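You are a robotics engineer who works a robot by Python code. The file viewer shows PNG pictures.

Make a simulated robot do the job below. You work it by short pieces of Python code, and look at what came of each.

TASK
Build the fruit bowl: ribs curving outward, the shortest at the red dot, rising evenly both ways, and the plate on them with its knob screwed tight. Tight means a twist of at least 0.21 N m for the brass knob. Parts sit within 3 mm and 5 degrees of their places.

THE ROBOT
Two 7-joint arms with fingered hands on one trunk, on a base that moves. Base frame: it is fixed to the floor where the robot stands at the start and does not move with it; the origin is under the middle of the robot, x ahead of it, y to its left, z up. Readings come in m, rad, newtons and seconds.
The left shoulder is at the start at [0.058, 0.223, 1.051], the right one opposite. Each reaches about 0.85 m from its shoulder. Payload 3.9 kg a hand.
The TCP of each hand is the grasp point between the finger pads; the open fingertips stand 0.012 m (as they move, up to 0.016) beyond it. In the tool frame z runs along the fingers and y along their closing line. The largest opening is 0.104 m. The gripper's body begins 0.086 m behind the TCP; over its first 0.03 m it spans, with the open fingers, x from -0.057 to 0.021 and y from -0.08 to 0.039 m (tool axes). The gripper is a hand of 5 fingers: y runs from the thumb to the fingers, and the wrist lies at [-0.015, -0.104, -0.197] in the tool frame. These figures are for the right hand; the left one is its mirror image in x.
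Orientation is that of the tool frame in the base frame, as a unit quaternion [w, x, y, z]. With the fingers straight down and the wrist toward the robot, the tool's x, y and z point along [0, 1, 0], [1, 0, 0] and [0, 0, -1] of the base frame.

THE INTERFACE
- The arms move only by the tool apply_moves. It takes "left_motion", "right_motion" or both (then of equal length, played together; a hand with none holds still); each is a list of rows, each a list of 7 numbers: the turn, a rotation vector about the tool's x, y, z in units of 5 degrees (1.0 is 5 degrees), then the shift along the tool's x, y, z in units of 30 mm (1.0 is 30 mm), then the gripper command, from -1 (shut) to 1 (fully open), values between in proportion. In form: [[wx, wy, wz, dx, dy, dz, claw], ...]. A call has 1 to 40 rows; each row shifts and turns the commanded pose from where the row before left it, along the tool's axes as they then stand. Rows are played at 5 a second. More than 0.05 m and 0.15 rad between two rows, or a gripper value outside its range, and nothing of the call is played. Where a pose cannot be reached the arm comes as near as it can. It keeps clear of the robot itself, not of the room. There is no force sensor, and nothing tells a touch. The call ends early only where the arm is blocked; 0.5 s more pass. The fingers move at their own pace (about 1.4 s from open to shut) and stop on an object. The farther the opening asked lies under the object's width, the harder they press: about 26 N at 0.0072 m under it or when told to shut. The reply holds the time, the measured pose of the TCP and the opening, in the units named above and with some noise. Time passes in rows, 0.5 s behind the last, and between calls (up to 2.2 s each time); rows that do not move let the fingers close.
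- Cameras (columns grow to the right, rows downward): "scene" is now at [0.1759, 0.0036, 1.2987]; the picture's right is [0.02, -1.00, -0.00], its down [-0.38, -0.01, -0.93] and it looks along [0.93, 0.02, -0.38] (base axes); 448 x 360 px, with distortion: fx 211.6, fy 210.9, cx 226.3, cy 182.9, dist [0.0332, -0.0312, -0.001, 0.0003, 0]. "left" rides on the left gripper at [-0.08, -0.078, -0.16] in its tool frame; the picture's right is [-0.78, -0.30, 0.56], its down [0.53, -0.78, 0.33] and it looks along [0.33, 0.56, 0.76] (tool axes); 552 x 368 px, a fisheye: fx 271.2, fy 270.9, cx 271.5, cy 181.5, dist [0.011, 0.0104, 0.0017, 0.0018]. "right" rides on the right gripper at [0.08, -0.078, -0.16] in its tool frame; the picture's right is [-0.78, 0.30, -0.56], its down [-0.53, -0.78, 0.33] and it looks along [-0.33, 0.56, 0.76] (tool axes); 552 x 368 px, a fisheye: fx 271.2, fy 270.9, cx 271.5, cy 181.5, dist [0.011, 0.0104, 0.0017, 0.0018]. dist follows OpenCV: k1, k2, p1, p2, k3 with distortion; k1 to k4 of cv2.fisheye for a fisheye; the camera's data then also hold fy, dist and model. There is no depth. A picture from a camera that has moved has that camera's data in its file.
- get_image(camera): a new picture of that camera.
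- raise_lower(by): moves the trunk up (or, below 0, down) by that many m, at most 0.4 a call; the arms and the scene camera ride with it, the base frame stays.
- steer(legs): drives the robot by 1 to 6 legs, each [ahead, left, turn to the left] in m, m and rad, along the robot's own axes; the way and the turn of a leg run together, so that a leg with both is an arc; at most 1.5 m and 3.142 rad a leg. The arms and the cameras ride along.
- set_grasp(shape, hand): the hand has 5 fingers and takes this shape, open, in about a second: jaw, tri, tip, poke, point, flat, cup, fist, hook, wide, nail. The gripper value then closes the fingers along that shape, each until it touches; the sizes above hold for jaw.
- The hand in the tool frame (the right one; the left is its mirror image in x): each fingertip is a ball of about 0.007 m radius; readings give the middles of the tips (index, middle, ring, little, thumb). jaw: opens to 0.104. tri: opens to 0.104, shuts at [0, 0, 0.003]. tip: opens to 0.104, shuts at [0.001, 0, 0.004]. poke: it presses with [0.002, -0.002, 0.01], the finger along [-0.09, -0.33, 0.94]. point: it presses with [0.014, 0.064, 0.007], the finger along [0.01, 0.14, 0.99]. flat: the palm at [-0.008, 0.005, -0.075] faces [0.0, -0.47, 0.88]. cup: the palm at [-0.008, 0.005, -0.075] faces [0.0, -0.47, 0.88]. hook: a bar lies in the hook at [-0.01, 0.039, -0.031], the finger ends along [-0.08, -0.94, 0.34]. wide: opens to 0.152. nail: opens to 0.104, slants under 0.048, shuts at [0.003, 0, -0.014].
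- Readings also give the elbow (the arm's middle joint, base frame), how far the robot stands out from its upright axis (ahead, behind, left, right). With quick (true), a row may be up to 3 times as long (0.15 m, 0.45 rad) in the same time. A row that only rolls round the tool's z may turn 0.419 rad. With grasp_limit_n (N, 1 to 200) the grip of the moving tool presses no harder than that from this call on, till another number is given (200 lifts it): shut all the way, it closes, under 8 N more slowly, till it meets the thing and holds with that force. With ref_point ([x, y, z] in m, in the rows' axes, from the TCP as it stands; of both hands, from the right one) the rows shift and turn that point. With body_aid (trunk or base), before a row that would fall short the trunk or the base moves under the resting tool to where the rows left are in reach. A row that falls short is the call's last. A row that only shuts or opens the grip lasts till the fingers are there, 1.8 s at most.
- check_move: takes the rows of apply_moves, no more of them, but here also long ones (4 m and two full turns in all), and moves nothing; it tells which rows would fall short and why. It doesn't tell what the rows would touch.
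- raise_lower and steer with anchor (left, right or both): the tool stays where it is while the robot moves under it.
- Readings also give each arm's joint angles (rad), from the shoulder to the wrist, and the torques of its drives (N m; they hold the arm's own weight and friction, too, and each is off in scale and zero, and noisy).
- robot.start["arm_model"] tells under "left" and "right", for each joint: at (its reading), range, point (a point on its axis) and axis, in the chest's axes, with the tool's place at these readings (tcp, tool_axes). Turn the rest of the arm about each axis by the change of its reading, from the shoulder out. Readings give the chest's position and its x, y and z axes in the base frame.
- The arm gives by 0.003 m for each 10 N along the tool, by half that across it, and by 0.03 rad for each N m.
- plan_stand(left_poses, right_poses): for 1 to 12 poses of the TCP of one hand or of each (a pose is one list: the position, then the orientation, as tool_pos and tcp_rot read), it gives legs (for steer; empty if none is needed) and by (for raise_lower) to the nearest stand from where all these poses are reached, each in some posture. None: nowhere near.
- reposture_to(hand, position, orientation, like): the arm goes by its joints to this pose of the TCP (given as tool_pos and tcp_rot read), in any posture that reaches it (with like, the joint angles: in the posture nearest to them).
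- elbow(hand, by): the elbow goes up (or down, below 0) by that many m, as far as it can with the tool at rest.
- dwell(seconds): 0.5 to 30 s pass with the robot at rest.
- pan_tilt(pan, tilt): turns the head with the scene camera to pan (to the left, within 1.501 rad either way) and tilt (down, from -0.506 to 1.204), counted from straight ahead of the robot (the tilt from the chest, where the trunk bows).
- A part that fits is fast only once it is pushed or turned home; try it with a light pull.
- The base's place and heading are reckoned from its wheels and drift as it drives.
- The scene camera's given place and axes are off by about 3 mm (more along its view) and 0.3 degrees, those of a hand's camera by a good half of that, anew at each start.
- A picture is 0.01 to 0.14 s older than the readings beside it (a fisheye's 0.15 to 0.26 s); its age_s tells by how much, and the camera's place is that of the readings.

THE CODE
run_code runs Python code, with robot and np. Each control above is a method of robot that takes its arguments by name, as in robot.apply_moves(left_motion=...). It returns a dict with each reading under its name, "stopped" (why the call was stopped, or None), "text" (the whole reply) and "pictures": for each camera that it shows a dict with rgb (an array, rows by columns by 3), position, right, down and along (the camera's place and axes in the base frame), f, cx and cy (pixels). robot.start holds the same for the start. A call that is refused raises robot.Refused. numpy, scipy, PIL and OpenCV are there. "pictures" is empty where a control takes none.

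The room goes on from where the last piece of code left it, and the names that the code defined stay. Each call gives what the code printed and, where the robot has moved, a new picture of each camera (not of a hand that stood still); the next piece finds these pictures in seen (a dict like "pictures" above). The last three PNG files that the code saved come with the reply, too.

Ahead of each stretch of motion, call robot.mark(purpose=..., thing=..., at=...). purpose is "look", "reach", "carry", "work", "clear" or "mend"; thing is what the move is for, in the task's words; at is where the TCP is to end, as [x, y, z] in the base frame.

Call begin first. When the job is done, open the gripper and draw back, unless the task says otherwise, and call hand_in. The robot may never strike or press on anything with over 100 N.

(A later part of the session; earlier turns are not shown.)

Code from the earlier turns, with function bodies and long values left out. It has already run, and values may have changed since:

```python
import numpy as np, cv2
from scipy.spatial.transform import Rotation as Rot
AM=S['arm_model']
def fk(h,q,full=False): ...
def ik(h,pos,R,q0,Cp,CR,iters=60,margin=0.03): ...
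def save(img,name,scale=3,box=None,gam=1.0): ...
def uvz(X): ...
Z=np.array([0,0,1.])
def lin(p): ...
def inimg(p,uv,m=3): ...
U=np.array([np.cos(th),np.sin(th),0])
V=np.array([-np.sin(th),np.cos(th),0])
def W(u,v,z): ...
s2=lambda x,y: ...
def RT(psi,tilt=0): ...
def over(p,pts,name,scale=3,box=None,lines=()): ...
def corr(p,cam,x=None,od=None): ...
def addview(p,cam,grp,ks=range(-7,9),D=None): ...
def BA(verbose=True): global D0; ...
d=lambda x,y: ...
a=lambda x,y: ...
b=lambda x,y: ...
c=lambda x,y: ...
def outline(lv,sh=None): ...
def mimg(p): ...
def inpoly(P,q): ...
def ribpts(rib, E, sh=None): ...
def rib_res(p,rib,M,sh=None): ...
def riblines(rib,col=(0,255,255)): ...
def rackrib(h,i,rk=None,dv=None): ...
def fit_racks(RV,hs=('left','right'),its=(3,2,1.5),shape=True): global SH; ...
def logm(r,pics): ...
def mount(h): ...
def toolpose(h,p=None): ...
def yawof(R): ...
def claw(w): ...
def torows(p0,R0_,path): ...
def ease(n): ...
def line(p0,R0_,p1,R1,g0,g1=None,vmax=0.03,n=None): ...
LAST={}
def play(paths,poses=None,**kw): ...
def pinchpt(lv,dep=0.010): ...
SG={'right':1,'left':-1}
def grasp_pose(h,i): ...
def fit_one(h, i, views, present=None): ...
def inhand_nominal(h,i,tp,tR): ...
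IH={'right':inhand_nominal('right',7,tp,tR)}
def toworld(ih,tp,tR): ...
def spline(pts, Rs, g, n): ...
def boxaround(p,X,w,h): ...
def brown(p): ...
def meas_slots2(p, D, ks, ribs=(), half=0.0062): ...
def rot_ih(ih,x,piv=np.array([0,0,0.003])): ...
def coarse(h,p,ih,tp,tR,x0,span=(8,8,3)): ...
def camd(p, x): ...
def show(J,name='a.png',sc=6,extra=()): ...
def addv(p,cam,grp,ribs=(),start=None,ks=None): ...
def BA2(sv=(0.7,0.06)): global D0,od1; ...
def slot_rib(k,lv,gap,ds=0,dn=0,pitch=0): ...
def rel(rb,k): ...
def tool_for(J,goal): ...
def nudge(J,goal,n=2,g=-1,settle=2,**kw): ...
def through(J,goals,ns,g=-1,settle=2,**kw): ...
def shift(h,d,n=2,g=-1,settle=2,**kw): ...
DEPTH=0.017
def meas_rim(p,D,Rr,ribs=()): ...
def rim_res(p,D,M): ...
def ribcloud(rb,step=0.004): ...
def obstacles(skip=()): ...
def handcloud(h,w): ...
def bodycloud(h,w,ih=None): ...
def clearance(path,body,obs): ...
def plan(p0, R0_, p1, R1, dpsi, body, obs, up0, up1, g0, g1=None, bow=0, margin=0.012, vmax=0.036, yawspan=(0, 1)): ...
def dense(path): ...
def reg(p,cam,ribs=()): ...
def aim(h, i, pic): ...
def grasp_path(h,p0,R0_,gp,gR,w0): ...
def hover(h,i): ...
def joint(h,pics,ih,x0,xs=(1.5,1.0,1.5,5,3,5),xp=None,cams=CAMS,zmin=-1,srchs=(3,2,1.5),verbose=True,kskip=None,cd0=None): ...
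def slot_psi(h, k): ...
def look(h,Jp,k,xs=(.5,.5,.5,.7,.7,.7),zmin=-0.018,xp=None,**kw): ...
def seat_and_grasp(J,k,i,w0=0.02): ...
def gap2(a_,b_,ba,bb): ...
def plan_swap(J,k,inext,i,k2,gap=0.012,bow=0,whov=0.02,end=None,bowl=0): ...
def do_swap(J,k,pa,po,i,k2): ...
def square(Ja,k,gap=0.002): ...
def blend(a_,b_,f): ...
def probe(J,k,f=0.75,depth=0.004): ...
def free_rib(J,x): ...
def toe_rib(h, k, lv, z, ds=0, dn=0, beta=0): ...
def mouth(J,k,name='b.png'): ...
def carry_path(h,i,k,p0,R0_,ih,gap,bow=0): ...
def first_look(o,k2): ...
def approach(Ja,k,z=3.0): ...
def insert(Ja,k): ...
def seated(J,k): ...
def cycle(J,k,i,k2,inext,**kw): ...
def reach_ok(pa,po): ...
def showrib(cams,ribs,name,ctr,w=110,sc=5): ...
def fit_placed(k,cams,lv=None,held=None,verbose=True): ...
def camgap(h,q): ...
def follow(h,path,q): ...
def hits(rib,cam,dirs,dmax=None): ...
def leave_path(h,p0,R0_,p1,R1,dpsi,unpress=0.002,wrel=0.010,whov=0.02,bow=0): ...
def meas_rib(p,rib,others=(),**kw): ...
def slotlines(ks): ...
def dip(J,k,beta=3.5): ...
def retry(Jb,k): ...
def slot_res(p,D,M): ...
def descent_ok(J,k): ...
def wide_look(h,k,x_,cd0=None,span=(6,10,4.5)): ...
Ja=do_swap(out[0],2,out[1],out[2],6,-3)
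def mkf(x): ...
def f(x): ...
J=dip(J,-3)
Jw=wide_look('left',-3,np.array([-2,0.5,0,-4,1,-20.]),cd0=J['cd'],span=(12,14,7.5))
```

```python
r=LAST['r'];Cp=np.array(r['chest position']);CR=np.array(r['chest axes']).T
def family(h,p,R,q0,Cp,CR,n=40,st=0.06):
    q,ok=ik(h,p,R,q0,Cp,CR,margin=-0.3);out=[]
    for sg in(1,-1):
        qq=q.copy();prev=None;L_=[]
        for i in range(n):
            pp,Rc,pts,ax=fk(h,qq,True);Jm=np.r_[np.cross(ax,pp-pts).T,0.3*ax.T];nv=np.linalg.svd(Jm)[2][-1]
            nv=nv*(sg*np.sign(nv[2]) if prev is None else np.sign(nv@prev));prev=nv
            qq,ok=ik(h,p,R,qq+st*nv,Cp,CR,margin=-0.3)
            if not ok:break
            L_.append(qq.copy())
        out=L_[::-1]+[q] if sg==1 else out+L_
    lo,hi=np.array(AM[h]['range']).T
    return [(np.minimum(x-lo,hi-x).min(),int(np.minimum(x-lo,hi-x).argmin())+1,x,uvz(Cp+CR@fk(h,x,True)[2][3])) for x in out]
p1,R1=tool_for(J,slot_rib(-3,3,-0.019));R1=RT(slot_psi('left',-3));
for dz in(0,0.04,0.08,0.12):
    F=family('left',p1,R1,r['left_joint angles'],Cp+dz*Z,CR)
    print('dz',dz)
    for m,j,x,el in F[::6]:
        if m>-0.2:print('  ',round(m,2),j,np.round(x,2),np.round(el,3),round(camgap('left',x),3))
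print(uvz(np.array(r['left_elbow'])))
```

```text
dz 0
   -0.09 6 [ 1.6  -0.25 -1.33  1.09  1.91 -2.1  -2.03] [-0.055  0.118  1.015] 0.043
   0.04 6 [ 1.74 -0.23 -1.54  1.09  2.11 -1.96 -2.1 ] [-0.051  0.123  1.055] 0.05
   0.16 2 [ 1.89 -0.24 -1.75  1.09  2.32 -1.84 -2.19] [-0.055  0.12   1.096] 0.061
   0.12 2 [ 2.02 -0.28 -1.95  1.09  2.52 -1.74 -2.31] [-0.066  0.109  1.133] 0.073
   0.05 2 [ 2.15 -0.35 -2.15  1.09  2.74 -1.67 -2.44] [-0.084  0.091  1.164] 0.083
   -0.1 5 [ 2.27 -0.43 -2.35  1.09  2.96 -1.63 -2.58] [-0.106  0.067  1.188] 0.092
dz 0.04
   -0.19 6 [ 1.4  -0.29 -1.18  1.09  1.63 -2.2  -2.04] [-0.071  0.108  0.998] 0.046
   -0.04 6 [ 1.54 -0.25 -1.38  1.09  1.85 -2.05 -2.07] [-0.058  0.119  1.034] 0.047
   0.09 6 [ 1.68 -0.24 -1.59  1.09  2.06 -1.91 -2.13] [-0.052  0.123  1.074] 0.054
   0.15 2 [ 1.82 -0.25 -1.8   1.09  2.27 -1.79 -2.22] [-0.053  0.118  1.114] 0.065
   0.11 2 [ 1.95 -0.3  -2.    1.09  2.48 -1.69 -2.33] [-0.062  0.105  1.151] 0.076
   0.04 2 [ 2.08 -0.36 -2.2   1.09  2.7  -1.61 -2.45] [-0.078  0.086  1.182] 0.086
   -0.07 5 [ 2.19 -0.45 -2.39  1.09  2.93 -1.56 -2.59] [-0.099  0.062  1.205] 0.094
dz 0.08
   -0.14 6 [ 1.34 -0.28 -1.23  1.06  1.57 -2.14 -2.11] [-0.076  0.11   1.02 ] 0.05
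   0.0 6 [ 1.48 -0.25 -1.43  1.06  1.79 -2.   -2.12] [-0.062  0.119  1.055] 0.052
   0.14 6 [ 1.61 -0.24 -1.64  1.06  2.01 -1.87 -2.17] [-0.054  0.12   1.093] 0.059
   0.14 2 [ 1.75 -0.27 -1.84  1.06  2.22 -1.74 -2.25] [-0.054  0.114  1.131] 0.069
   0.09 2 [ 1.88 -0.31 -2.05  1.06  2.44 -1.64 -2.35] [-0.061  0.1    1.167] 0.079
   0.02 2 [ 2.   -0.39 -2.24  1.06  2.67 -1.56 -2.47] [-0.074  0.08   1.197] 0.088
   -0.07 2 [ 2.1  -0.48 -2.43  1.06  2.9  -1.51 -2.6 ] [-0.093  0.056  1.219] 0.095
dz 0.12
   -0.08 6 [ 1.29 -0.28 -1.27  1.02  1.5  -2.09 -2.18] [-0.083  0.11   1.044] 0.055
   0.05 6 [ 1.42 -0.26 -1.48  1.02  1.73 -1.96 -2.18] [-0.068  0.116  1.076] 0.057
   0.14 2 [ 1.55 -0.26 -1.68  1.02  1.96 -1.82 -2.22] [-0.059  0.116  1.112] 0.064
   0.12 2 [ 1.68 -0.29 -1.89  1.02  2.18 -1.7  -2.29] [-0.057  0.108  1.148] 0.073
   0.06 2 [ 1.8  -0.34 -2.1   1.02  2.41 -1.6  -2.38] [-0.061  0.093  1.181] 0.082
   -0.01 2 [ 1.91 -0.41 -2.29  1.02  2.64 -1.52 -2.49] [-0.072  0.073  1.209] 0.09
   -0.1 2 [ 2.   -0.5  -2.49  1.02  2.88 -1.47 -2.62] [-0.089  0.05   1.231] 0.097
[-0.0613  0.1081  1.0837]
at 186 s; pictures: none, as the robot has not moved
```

```python
def best(h,p,R,q0,Cp,CR):
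    F=family(h,p,R,q0,Cp,CR,n=25,st=0.09);return max(F,key=lambda f:f[0])
def slotpose(h,k,extra=0,roll=4.5):
    ih=rot_ih(dict(IH[h],lv=abs(k)),np.r_[0,0,-2,roll,0,extra]);g=slot_rib(k,abs(k),-0.015);R=g['R']@ih['R'].T
    return g['p']+g['R']@pinchpt(abs(k))+0.003*Z,R
qc=r['left_joint angles'];qo=[2.0,1.2,-1.8,2.3,2.3,-1.2,0.5]
cases=[('left',-3,0,qc),('left',-3,-22,qc),('left',-1,0,qc),('right',0,0,[1.9,-0.2,-1.7,1.4,2.2,-1.9,-2.8]),('right',-2,0,qo),('left',1,0,qo),('left',2,0,qo),('right',2,0,qc)]
for du,dz in((0,0),(0,0.06),(0,0.12),(-0.05,0.06),(0.04,0.06),(-0.05,0.12)):
    print('du',du,'dz',dz)
    for h,k,ex,q0 in cases:
        p,R=slotpose(h,k,ex);m,j,x,el=best(h,p,R,q0,Cp+dz*Z+du*U,CR);print('   ',h,k,round(yawof(R)),round(m,2),j,np.round(x,2),np.round(el,2))
```

```text
du 0 dz 0
    left -3 157 0.12 2 [ 1.92 -0.29 -1.84  1.01  2.44 -1.88 -2.26] [-0.06  0.11  1.1 ]
    left -3 135 0.02 2 [ 1.98 -0.38 -1.9   0.99  2.36 -1.98 -2.61] [-0.07  0.08  1.12]
    left -1 112 0.16 2 [ 2.07 -0.24 -1.92  1.55  2.25 -1.82 -2.7 ] [-0.07  0.12  1.15]
    right 0 -90 0.13 6 [ 2.02 -0.16 -1.88  1.78  2.   -1.88 -2.85] [-0.05 -0.16  1.14]
    right -2 -45 0.18 7 [ 2.73 -0.19 -2.24  2.31  1.81 -1.11  2.82] [-0.18 -0.15  1.31]
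    left 1 67 0.07 7 [ 2.68 -0.33 -2.21  2.1   2.16 -1.21  2.93] [-0.18  0.1   1.29]
    left 2 45 0.17 4 [ 2.76 -0.19 -2.27  2.34  1.79 -1.05  2.81] [-0.19  0.14  1.32]
    right 2 -135 0.11 2 [ 1.99 -0.29 -1.89  1.24  2.38 -1.88 -2.47] [-0.06 -0.12  1.12]
du 0 dz 0.06
    left -3 157 0.12 6 [ 1.72 -0.28 -1.75  0.99  2.21 -1.89 -2.24] [-0.06  0.11  1.1 ]
    left -3 135 0.03 6 [ 1.77 -0.37 -1.83  0.97  2.14 -1.98 -2.57] [-0.07  0.08  1.12]
    left -1 112 0.16 2 [ 1.88 -0.24 -1.94  1.53  2.08 -1.81 -2.65] [-0.05  0.12  1.15]
    right 0 -90 0.16 6 [ 1.87 -0.18 -1.95  1.75  1.86 -1.84 -2.83] [-0.05 -0.15  1.15]
    right -2 -45 0.06 7 [ 1.9   0.13 -1.94  2.29  1.33 -1.92  2.95] [-0.04 -0.25  1.16]
    left 1 67 -0.06 2 [ 2.55 -0.46 -2.31  2.07  2.08 -1.09  3.04] [-0.16  0.06  1.31]
    left 2 45 0.08 7 [ 1.89  0.16 -1.94  2.31  1.29 -1.92  2.92] [-0.04  0.25  1.16]
    right 2 -135 0.11 6 [ 1.77 -0.28 -1.83  1.22  2.16 -1.89 -2.42] [-0.05 -0.12  1.12]
du 0 dz 0.12
    left -3 157 0.11 2 [ 1.55 -0.29 -1.71  0.92  2.03 -1.88 -2.27] [-0.06  0.1   1.11]
    left -3 135 0.01 2 [ 1.59 -0.39 -1.8   0.9   1.95 -1.97 -2.6 ] [-0.07  0.08  1.13]
    left -1 112 0.16 2 [ 1.69 -0.24 -1.96  1.46  1.91 -1.83 -2.64] [-0.05  0.12  1.15]
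    right 0 -90 0.18 7 [ 1.72 -0.2  -2.03  1.68  1.73 -1.82 -2.83] [-0.05 -0.15  1.16]
    right -2 -45 0.05 6 [ 1.69  0.14 -2.01  2.22  1.11 -1.96  2.94] [-0.04 -0.25  1.15]
    left 1 67 -0.16 2 [ 2.38 -0.57 -2.43  2.    1.99 -1.02  3.14] [-0.14  0.03  1.32]
    left 2 45 0.06 7 [ 1.73  0.14 -2.05  2.24  1.11 -1.91  2.94] [-0.04  0.25  1.16]
    right 2 -135 0.11 6 [ 1.59 -0.28 -1.82  1.15  1.98 -1.9  -2.44] [-0.06 -0.12  1.12]
du -0.05 dz 0.06
    left -3 157 0.0 2 [ 1.72 -0.4  -1.83  0.63  2.21 -2.   -2.47] [-0.12  0.07  1.1 ]
    left -3 135 -0.07 2 [ 1.74 -0.47 -1.88  0.63  2.06 -2.08 -2.81] [-0.13  0.05  1.11]
    left -1 112 0.14 2 [ 1.91 -0.26 -2.01  1.36  2.08 -1.83 -2.83] [-0.11  0.12  1.16]
    right 0 -90 0.03 6 [ 1.77 -0.12 -1.88  1.62  1.71 -1.98 -2.97] [-0.09 -0.17  1.12]
    right -2 -45 0.21 7 [ 2.01  0.15 -2.04  2.17  1.31 -1.75  2.79] [-0.1  -0.26  1.19]
    left 1 67 0.05 7 [ 2.43 -0.35 -2.36  1.95  1.97 -1.21  2.96] [-0.17  0.09  1.29]
    left 2 45 0.23 7 [ 2.    0.18 -2.04  2.19  1.28 -1.75  2.77] [-0.1   0.26  1.19]
    right 2 -135 0.06 2 [ 1.82 -0.34 -1.96  0.98  2.21 -1.92 -2.64] [-0.11 -0.1   1.13]
du 0.04 dz 0.06
    left -3 157 0.17 2 [ 1.69 -0.23 -1.69  1.19  2.19 -1.83 -2.08] [-0.01  0.12  1.09]
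    left -3 135 0.06 6 [ 1.74 -0.33 -1.76  1.16  2.13 -1.94 -2.41] [-0.02  0.09  1.11]
    left -1 112 0.16 2 [ 1.84 -0.24 -1.89  1.64  2.08 -1.81 -2.5 ] [-0.01  0.12  1.14]
    right 0 -90 0.18 2 [ 1.88 -0.22 -1.94  1.84  1.92 -1.81 -2.7 ] [-0.01 -0.14  1.15]
    right -2 -45 -0.09 7 [ 1.78  0.09 -1.87  2.37  1.36 -2.07  3.09] [ 0.01 -0.24  1.12]
    left 1 67 -0.13 2 [ 2.64 -0.53 -2.23  2.15  2.15 -1.03  3.11] [-0.14  0.04  1.32]
    left 2 45 -0.07 6 [ 1.76  0.12 -1.86  2.4   1.32 -2.08  3.06] [0.   0.24 1.12]
    right 2 -135 0.14 2 [ 1.73 -0.26 -1.77  1.36  2.15 -1.86 -2.27] [-0.01 -0.13  1.1 ]
du -0.05 dz 0.12
    left -3 157 -0.03 2 [ 1.51 -0.43 -1.61  0.51  1.82 -2.03 -2.52] [-0.13  0.06  1.11]
    left -3 135 -0.1 2 [ 1.52 -0.5  -1.67  0.51  1.68 -2.1  -2.87] [-0.14  0.04  1.11]
    left -1 112 0.14 2 [ 1.72 -0.26 -2.01  1.29  1.92 -1.83 -2.82] [-0.1   0.12  1.16]
    right 0 -90 0.02 7 [ 1.63 -0.13 -1.94  1.54  1.58 -1.94 -2.98] [-0.09 -0.16  1.13]
    right -2 -45 0.19 6 [ 1.79  0.16 -2.06  2.1   1.11 -1.82  2.8 ] [-0.09 -0.26  1.18]
    left 1 67 -0.05 7 [ 2.26 -0.42 -2.46  1.88  1.87 -1.16  3.05] [-0.15  0.07  1.31]
    left 2 45 0.2 7 [ 1.83  0.16 -2.1   2.12  1.11 -1.76  2.8 ] [-0.09  0.25  1.19]
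    right 2 -135 0.06 2 [ 1.61 -0.34 -1.88  0.91  1.98 -1.94 -2.64] [-0.11 -0.1   1.13]
at 186 s; pictures: none, as the robot has not moved
```

```python
robot.mark(purpose="mend",thing="rib of level 3 off the slot's rim",at=(Jw['tp']+0.009*Z).tolist())
p0,R0_=toolpose('left');R1=RT(yawof(R0_))
Rm=Rot.from_rotvec(Rot.from_matrix(R1@R0_.T).as_rotvec()*0.6).as_matrix()@R0_
print(np.degrees(Rot.from_matrix(R1@R0_.T).as_rotvec())@np.c_[U,V,Z])
r=play({'left':line(p0,R0_,p0+0.010*Z,Rm,-1,n=3)},{'left':(p0,R0_)})
r=robot.elbow(hand='left',by=0.03);LAST['r']=r;print(r['text'][:300]);print(r['left_joint angles'],uvz(np.array(r['left_elbow'])),r['left_fingertips'],r['left_width'])
Jw2=wide_look('left',-3,Jw['x']*[1,1,1,1,1,0.6],cd0=Jw['cd'],span=(7,18,4.5))
```

```text
[-2.8192 -4.83    0.0233]
left at [ -49.5 -105.   888.7] off mm [-2.72  2.84 -3.24] deg [ 0.45  0.06 -0.14] w 0.0036
clock: 188.2
left_tool_pos: [0.9929, 0.1585, 0.8895]
left_tcp_rot: [-0.006, -0.423, 0.906, 0.021]
left_width: 0.0039
left_shape: tip
left_fingertips: [[-0.0009, 0.0059, 0.0024], [0.0088, -0.0015, -0.0594], [0.0251, -0.0048, -0.0654], [0.0367, -0.0045, -0.0698], [-0.0012, -0.0092, 0.0033]]
left_joint
[1.995, -0.283, -1.824, 1.059, 2.454, -1.887, -2.269] [-0.0637  0.1138  1.1211] [[-0.0009, 0.0059, 0.0024], [0.0088, -0.0015, -0.0594], [0.0251, -0.0048, -0.0654], [0.0367, -0.0045, -0.0698], [-0.0012, -0.0092, 0.0033]] 0.0039
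coarse [-1.2987 -0.5296 -2.0636  5.6803  3.8027  0.6723] 0.9
in hand [-0.33 -0.41 -1.72  3.03  3.94  4.05]
  left d [-0.69 -2.51 -0.73 -0.11 -0.02  0.04] slots 29 rim 27 placed 88 rib 51 med 0.13 bias 0.30
  right d [-1.11  0.22 -0.22 -0.02 -0.   -0.02] slots 2 rim 2 placed 32 rib 46 med 0.15 bias 0.12
  scene d [ 0.04 -0.18  0.2   0.    0.   -0.  ] slots 26 rim 9 placed 66 rib 17 med 0.19 bias 0.11
heel,toe,rot [4.05 0.69 4.83] [4.66 8.72 0.65] [ 0.47 -3.57 -6.78]
at 188 s; pictures: scene, left, a.png
```

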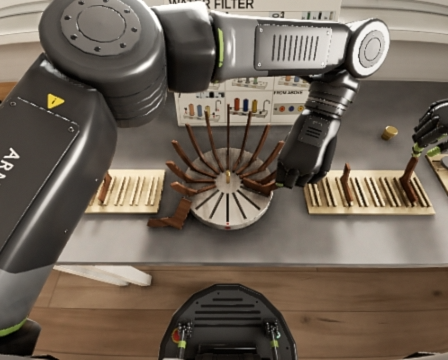

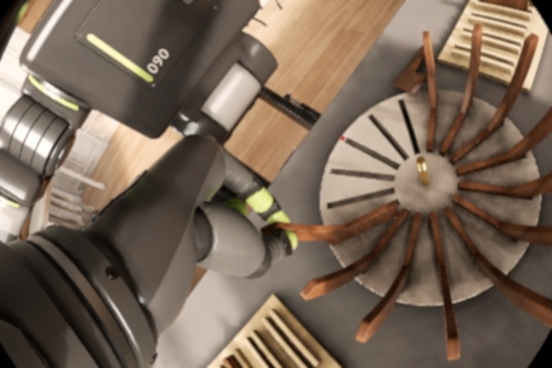

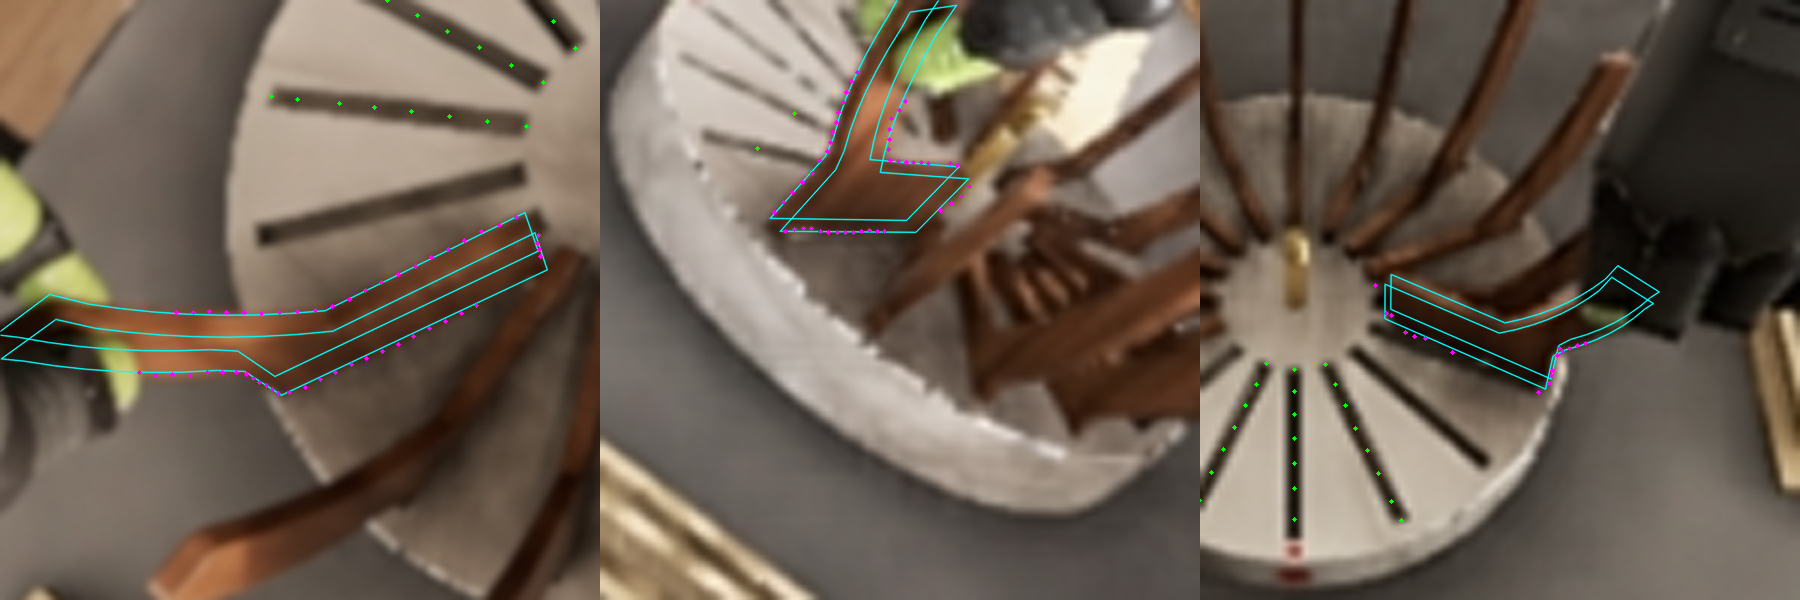

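```python
g2=toe_rib('left',-3,3,3.0,1.5,-0.3,3.5)
robot.mark(purpose="mend",thing="rib of level 3 into line with its slot",at=tool_for(Jw2,g2)[0].tolist())
r=through(Jw2,[g2],[4],settle=2)
J1=wide_look('left',-3,Jw2['x'],cd0=Jw2['cd']);mouth(J1,-3);print(r['left_joint angles'],r['left_fingertips'][0],r['left_fingertips'][4])
```

```text
left at [ -45.1 -104.9  891.5] off mm [ 1.37 -1.4   0.06] deg [-0.1  -0.41 -0.12] w 0.0039
coarse [-0.3328 -0.413  -1.7244  3.0307  3.9385  5.047 ] 0.97
in hand [ 0.37 -0.1  -1.48  3.07  3.49  5.46]
  left d [-0.89 -1.68 -0.54 -0.1   0.05  0.03] slots 31 rim 30 placed 94 rib 55 med 0.12 bias 0.25
  right d [-0.46  0.17  0.02 -0.01 -0.02 -0.05] slots 7 rim 0 placed 30 rib 41 med 0.10 bias -0.03
  scene d [ 0.12 -0.05 -0.09 -0.01  0.01  0.02] slots 27 rim 12 placed 70 rib 13 med 0.10 bias 0.03
heel,toe,rot [1.58 2.28 7.33] [1.7  4.14 3.73] [ 0.38 -3.05 -1.56]
[1.922, -0.243, -1.721, 1.056, 2.389, -1.899, -2.128] [-0.0009, 0.0059, 0.0024] [-0.0012, -0.0092, 0.0033]
at 189 s; pictures: scene, left, a.png, b.png
```

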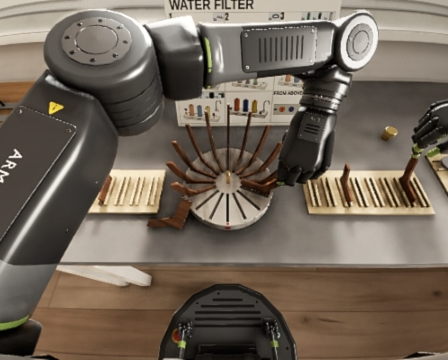

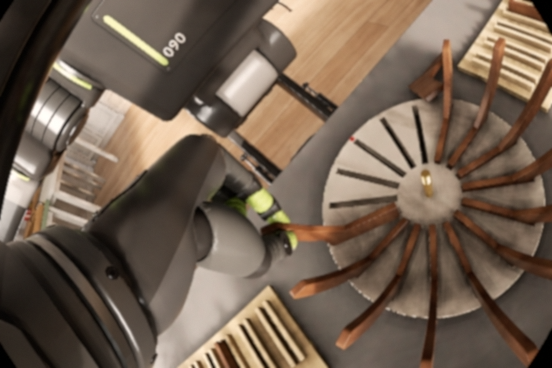

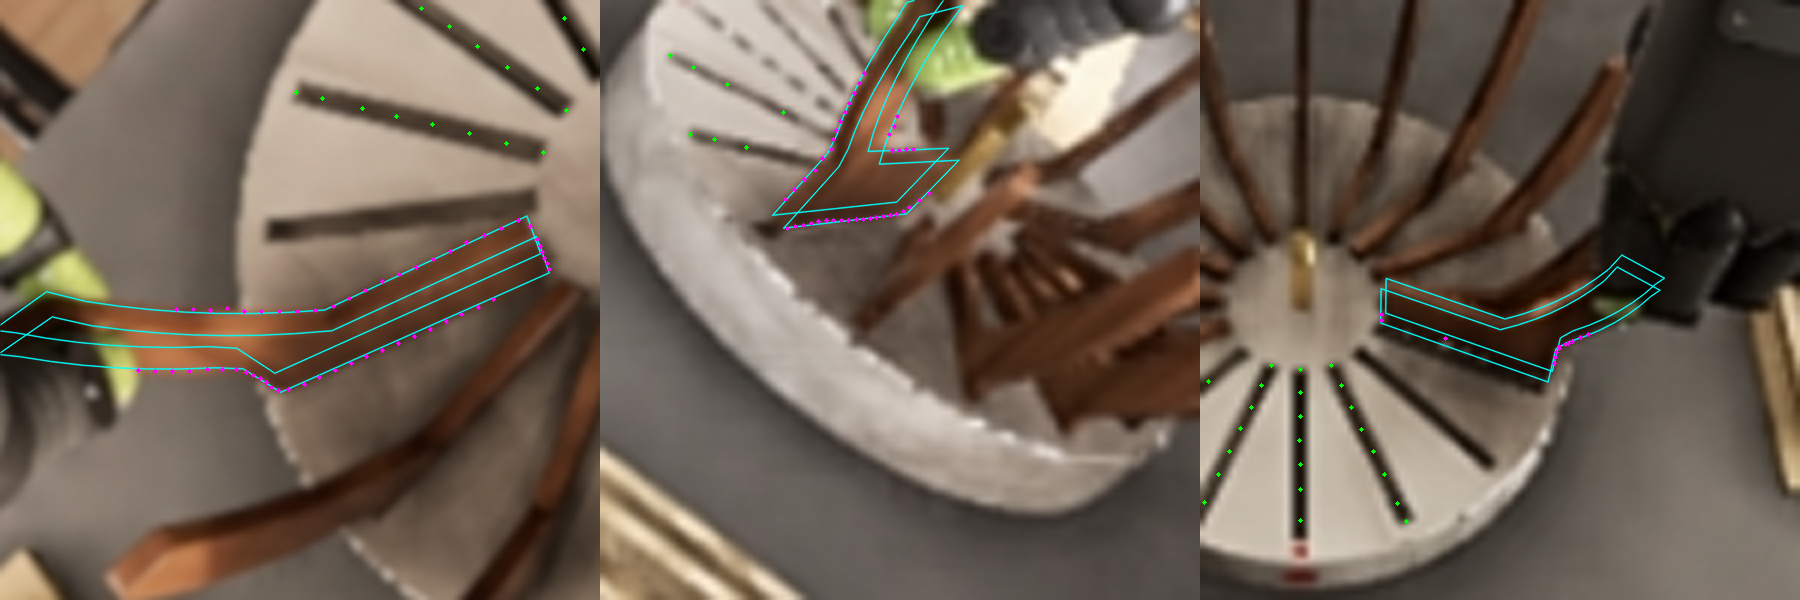

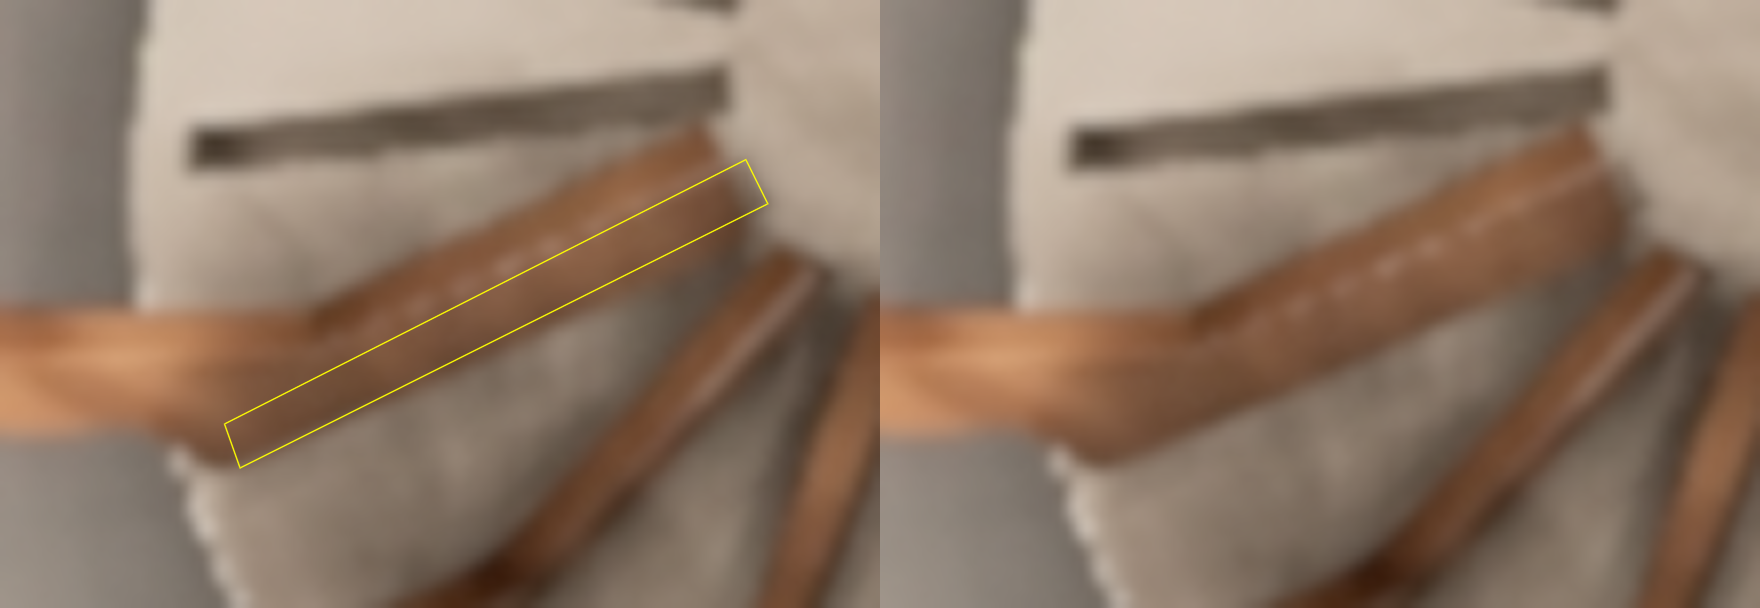

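```python
def dip1(J,k,beta=3.5,zd=-2.6,d0=-1.6,d1=0.9):
    h=J['h'];lv=J['ih']['lv']
    robot.mark(purpose="work",thing="rib of level %d into its slot"%lv,at=tool_for(J,slot_rib(k,lv,-DEPTH))[0].tolist())
    r=through(J,[toe_rib(h,k,lv,0.4,1.5,d0,beta),toe_rib(h,k,lv,zd,1.3,d1,beta)],[2,3])
    J2=look(h,J,k,zmin=-0.019,xs=(1,.7,1.5,1.5,2,2),verbose=False);print('in hand',np.round(J2['x'],2),'change',np.round(J2['x']-J['x'],1),r[h+'_joint angles'],{c_:(len(J2['MR'][c_]),round(float(m),2)) for c_,m in J2['med'].items()})
    return J2
J2=dip1(J1,-3);show(J2,sc=4);mouth(J2,-3)
```

```text
left at [ -48.2 -102.9  885.4] off mm [-1.31  0.21 -0.36] deg [-0.15 -0.07  0.18] w 0.0027
heel,toe,rot [ 2.14 -0.71  1.66] [ 2.69  7.34 -1.38] [-1.01 -2.51 -6.83]
in hand [ 1.48 -0.21 -1.55  1.94  2.18 12.38] change [ 1.1 -0.1 -0.1 -1.1 -1.3  6.9] [1.857, -0.218, -1.665, 1.077, 2.332, -1.899, -2.079] {'left': (35, 0.09), 'right': (32, 0.12), 'scene': (7, 0.19)}
at 191 s; pictures: scene, left, a.png, b.png
```

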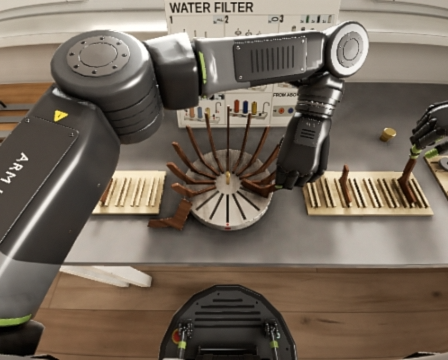

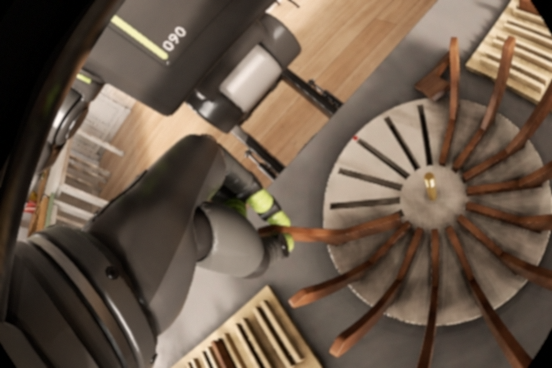

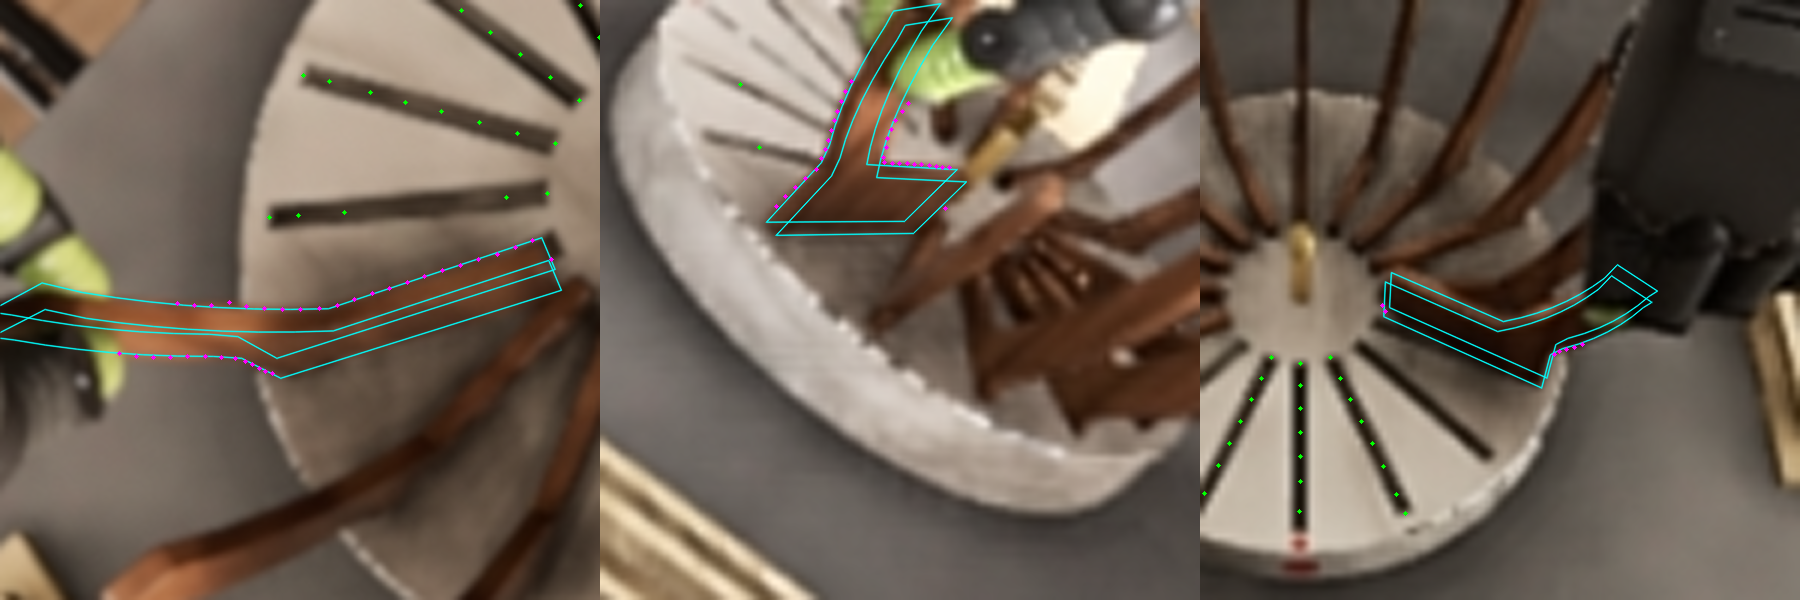

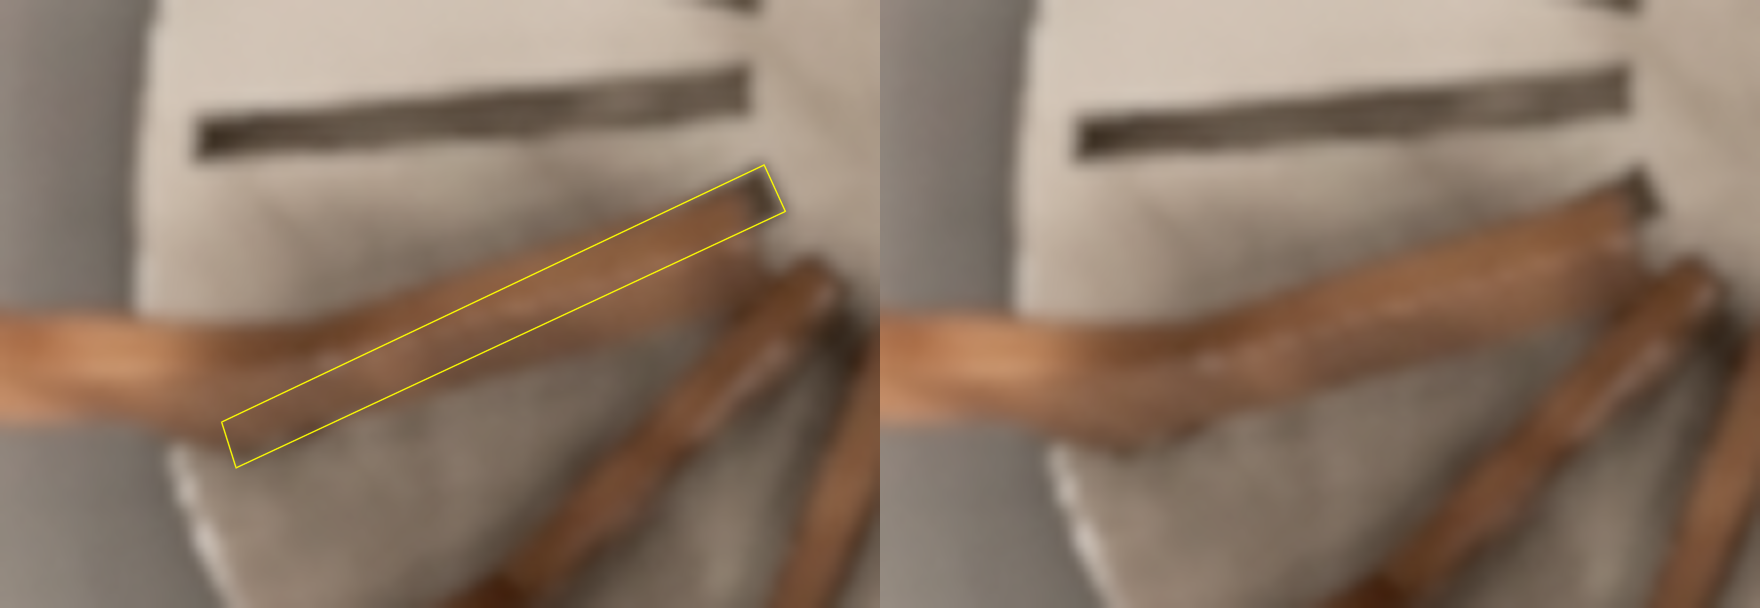

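```python
r=LAST['r'];print(r['left_fingertips'],r['left_width'],r['left_joint torques'])
pl=J2['cams']['left'];pr=J2['cams']['right']
tp,tR=J2['tp'],J2['tR']
rb=J2['ih'];print('pinch in rib frame',[np.round(rb['R'].T@(np.array(t_)-rb['p'])*1e3,1) for t_ in (r['left_fingertips'][0],r['left_fingertips'][4])],np.round(pinchpt(3)*1e3,1));print(np.round(outline(3)[0]*1e3,1)[8:14])
save(pl['rgb'],'a.png',10,(225,180,355,280),0.7);save(pr['rgb'],'b.png',10,(260,0,380,70),0.7)
```

```text
[[-0.0009, 0.0059, 0.0024], [0.0088, -0.0015, -0.0594], [0.0251, -0.0048, -0.0654], [0.0367, -0.0045, -0.0698], [0.0017, -0.0082, 0.0026]] 0.0027 [14.23, 1.21, 5.17, -0.26, 0.22, -0.55, -0.09]
pinch in rib frame [array([15.6, -6.8, 46.8]), array([15.1,  7.5, 46.1])] [16.7  0.  47.5]
[[23.  43.1]
 [25.4 50.3]
 [27.4 55. ]
 [12.7 60. ]
 [10.  50.3]
 [ 6.9 43.1]]
at 191 s; pictures: a.png, b.png
```

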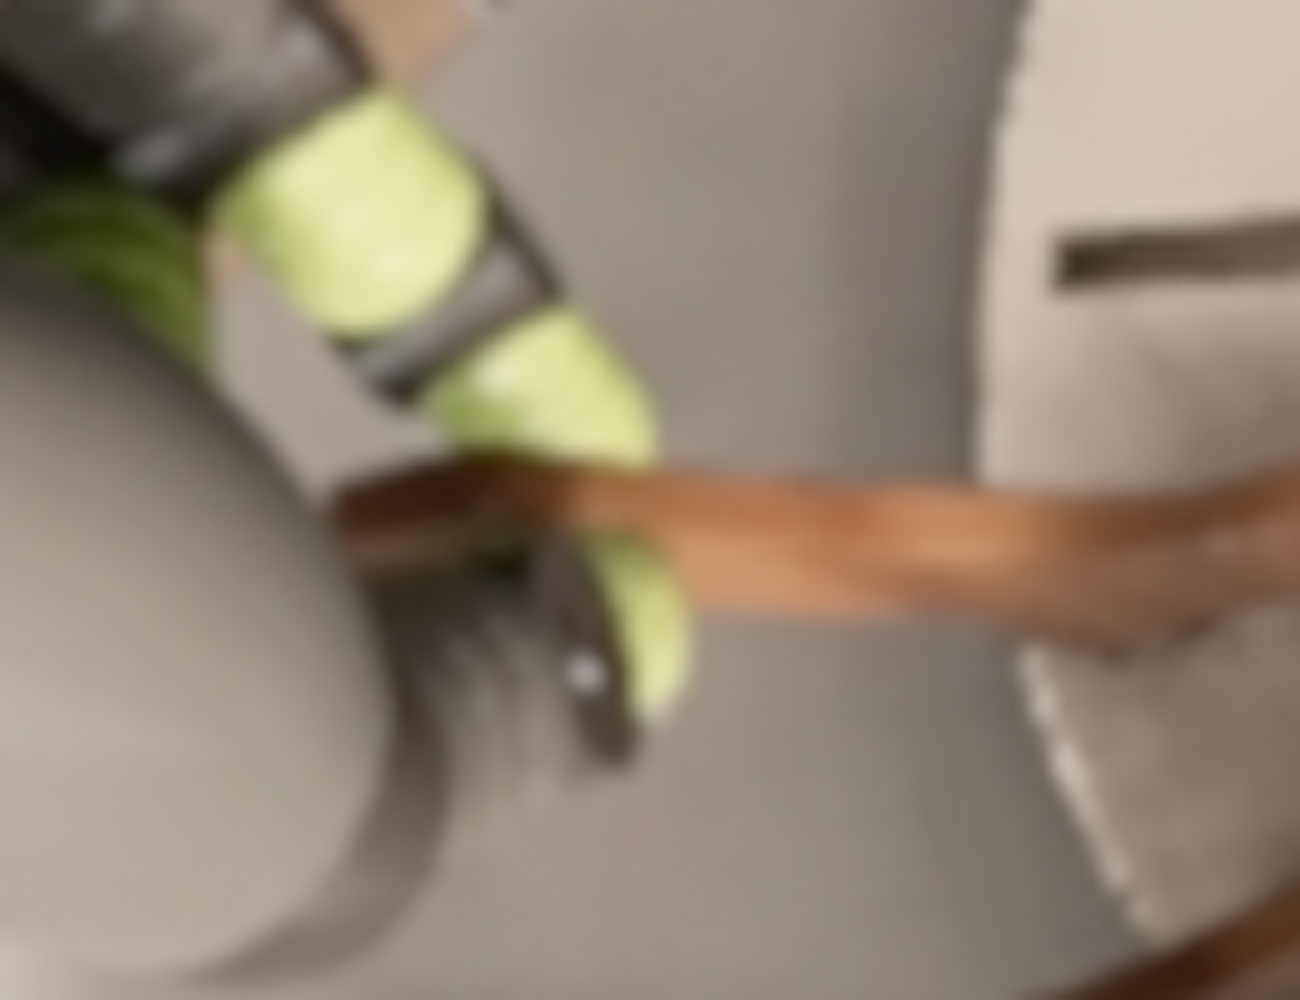

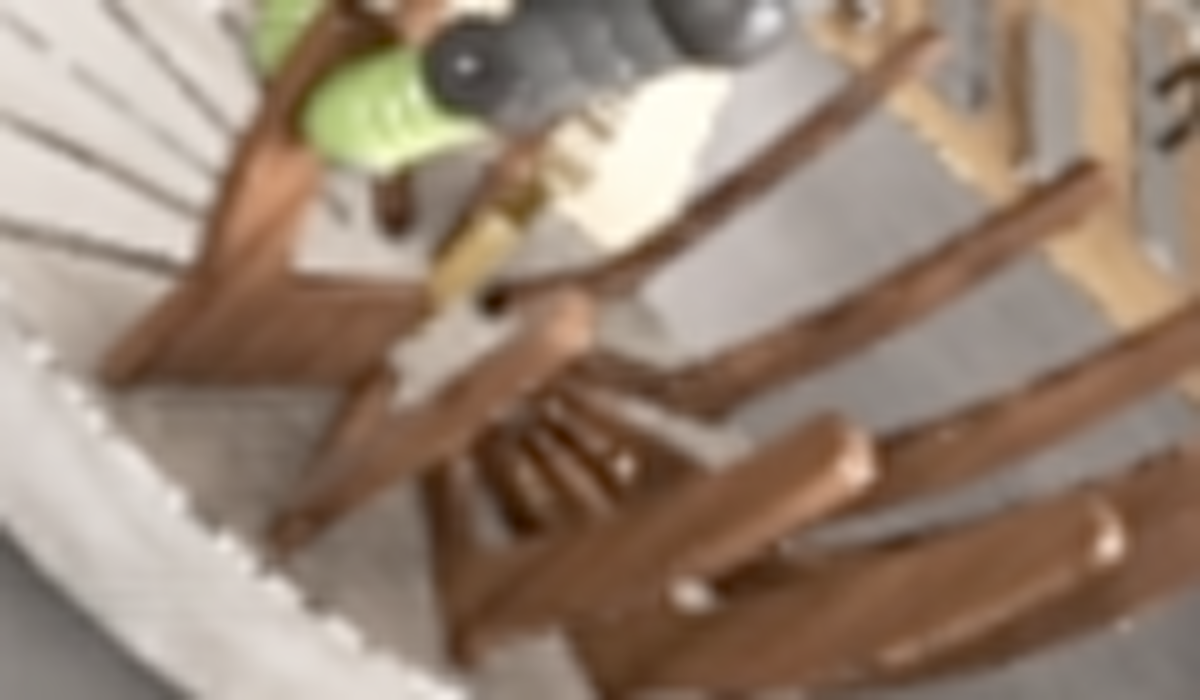

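```python
def heel_rib(h,k,lv,z,ds=-0.8,dn=0,beta=4.5): return slot_rib(k,lv,z*1e-3,ds*1e-3,SG[h]*dn*1e-3,beta)
g2=heel_rib('left',-3,3,2.2,-0.8,-0.6)
robot.mark(purpose="mend",thing="rib of level 3 into line with its slot",at=tool_for(J2,g2)[0].tolist())
r=through(J2,[g2],[4],settle=2)
J3=wide_look('left',-3,J2['x'],cd0=J2['cd']);mouth(J3,-3);print(r['left_joint angles'],r['left_fingertips'][0],r['left_fingertips'][4])
```

```text
left at [ -47.7 -109.   883.2] off mm [ 1.33  0.17 -0.68] deg [-0.21  0.07 -0.25] w 0.0034
coarse [ 1.4778 -0.2086 -1.546   1.4446  5.1754 14.3769] 0.97
in hand [ 1.56 -0.24 -1.81  2.43  4.97 13.33]
  left d [-1.4  -2.06 -0.36 -0.04  0.04  0.06] slots 27 rim 31 placed 87 rib 51 med 0.19 bias 0.26
  right d [-0.61  0.24 -0.29 -0.02 -0.01 -0.03] slots 5 rim 1 placed 28 rib 47 med 0.13 bias 0.10
  scene d [-0.05 -0.19  0.13  0.03  0.01 -0.01] slots 26 rim 11 placed 71 rib 13 med 0.14 bias 0.12
heel,toe,rot [2.18 2.07 0.61] [2.22 3.36 2.48] [ 0.69  1.57 -1.1 ]
[1.876, -0.258, -1.693, 1.051, 2.327, -1.878, -1.929] [-0.0009, 0.0059, 0.0024] [0.0002, -0.0084, 0.0022]
at 192 s; pictures: scene, left, a.png, b.png
```

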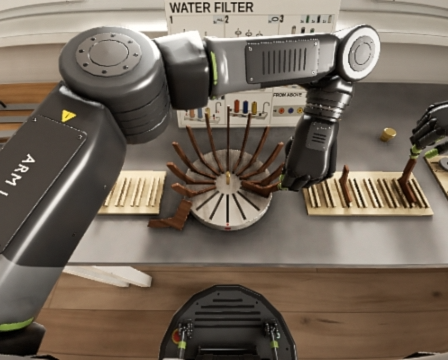

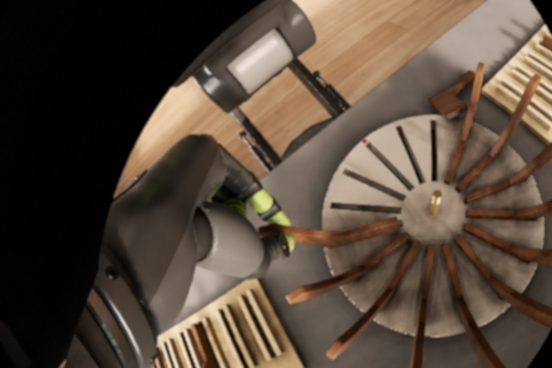

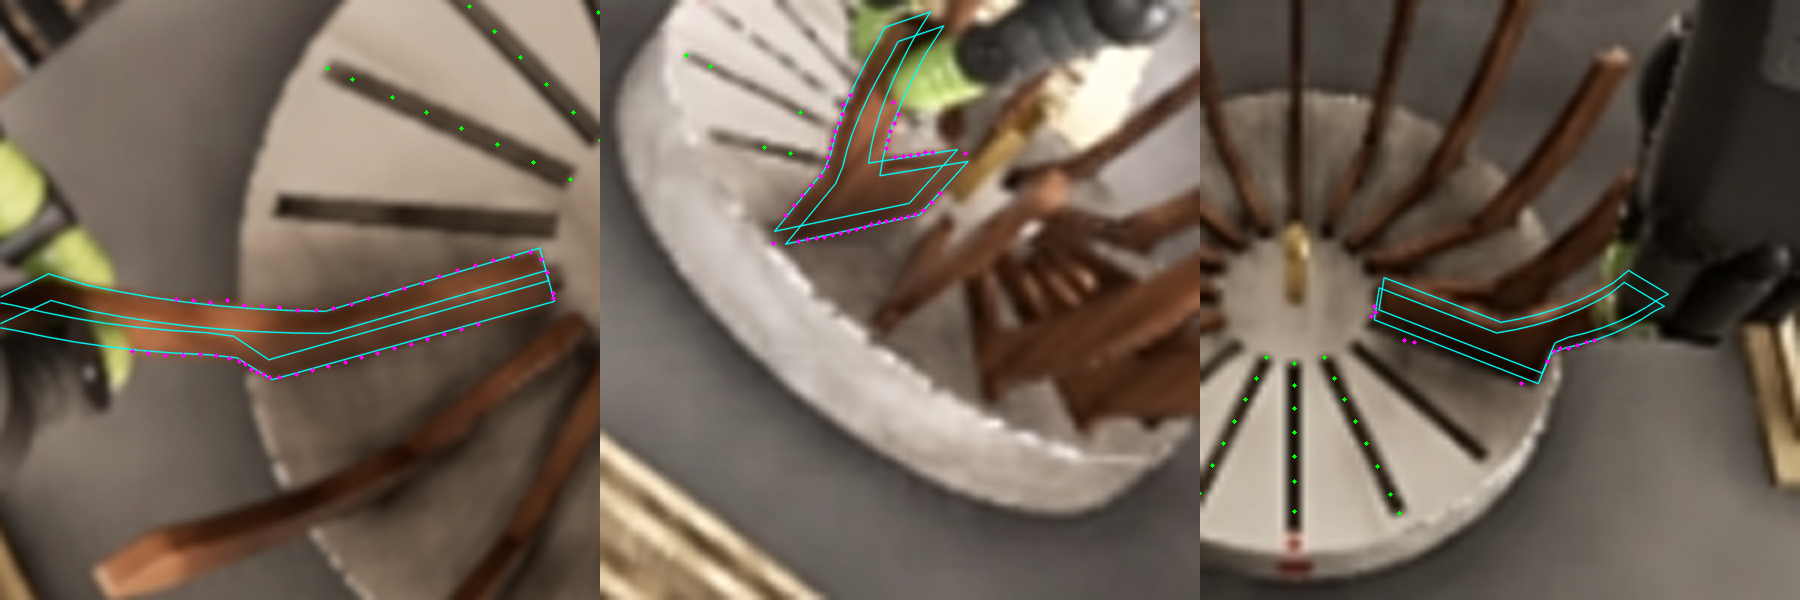

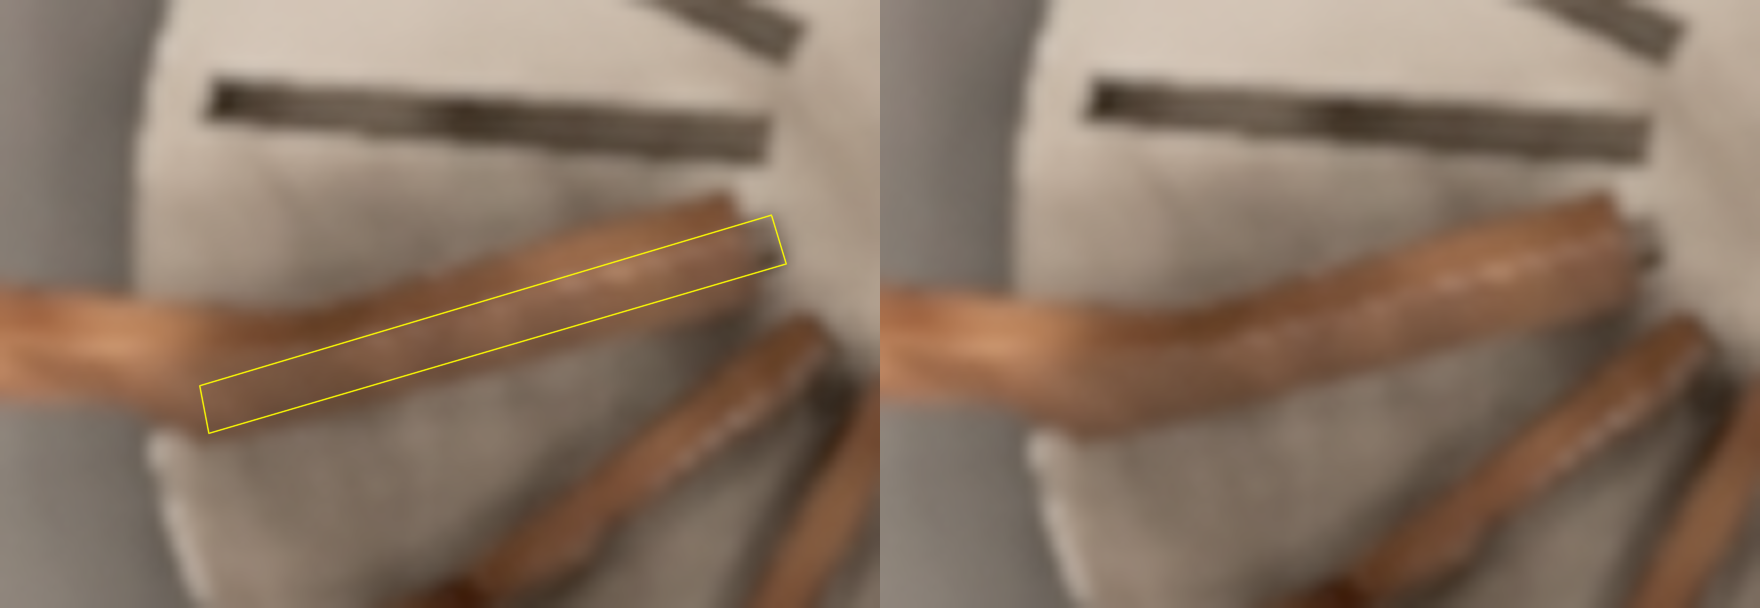

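```python
g2=heel_rib('left',-3,3,1.2,-0.7,-0.3,3.0)
r=through(J3,[g2],[2],settle=2)
J4=look('left',J3,-3,zmin=-1,xs=(.5,.5,.5,1,1.5,1.5));mouth(J4,-3);print(r['left_joint angles'],r['left_fingertips'][0],r['left_fingertips'][4])
```

```text
left at [ -48.7 -107.4  882.7] off mm [-0.84  0.46 -0.64] deg [ 0.29  0.1  -0.14] w 0.0034
in hand [ 1.12 -0.37 -1.41  2.16  5.2  11.42]
  left d [-0.3  -2.94 -0.16 -0.08  0.03  0.1 ] slots 29 rim 32 placed 93 rib 46 med 0.18 bias 0.17
  right d [-0.6  -0.05 -0.31 -0.01 -0.02 -0.01] slots 3 rim 1 placed 27 rib 47 med 0.22 bias -0.01
  scene d [ 0.15 -0.09  0.02  0.    0.01  0.01] slots 24 rim 10 placed 68 rib 29 med 0.11 bias 0.11
heel,toe,rot [-0.96 -0.2   0.49] [-0.83 -2.35  4.03] [-0.28  2.98  1.82]
[1.874, -0.271, -1.7, 1.031, 2.332, -1.895, -1.904] [-0.0009, 0.0059, 0.0024] [0.0002, -0.0084, 0.0022]
at 193 s; pictures: scene, b.png
```

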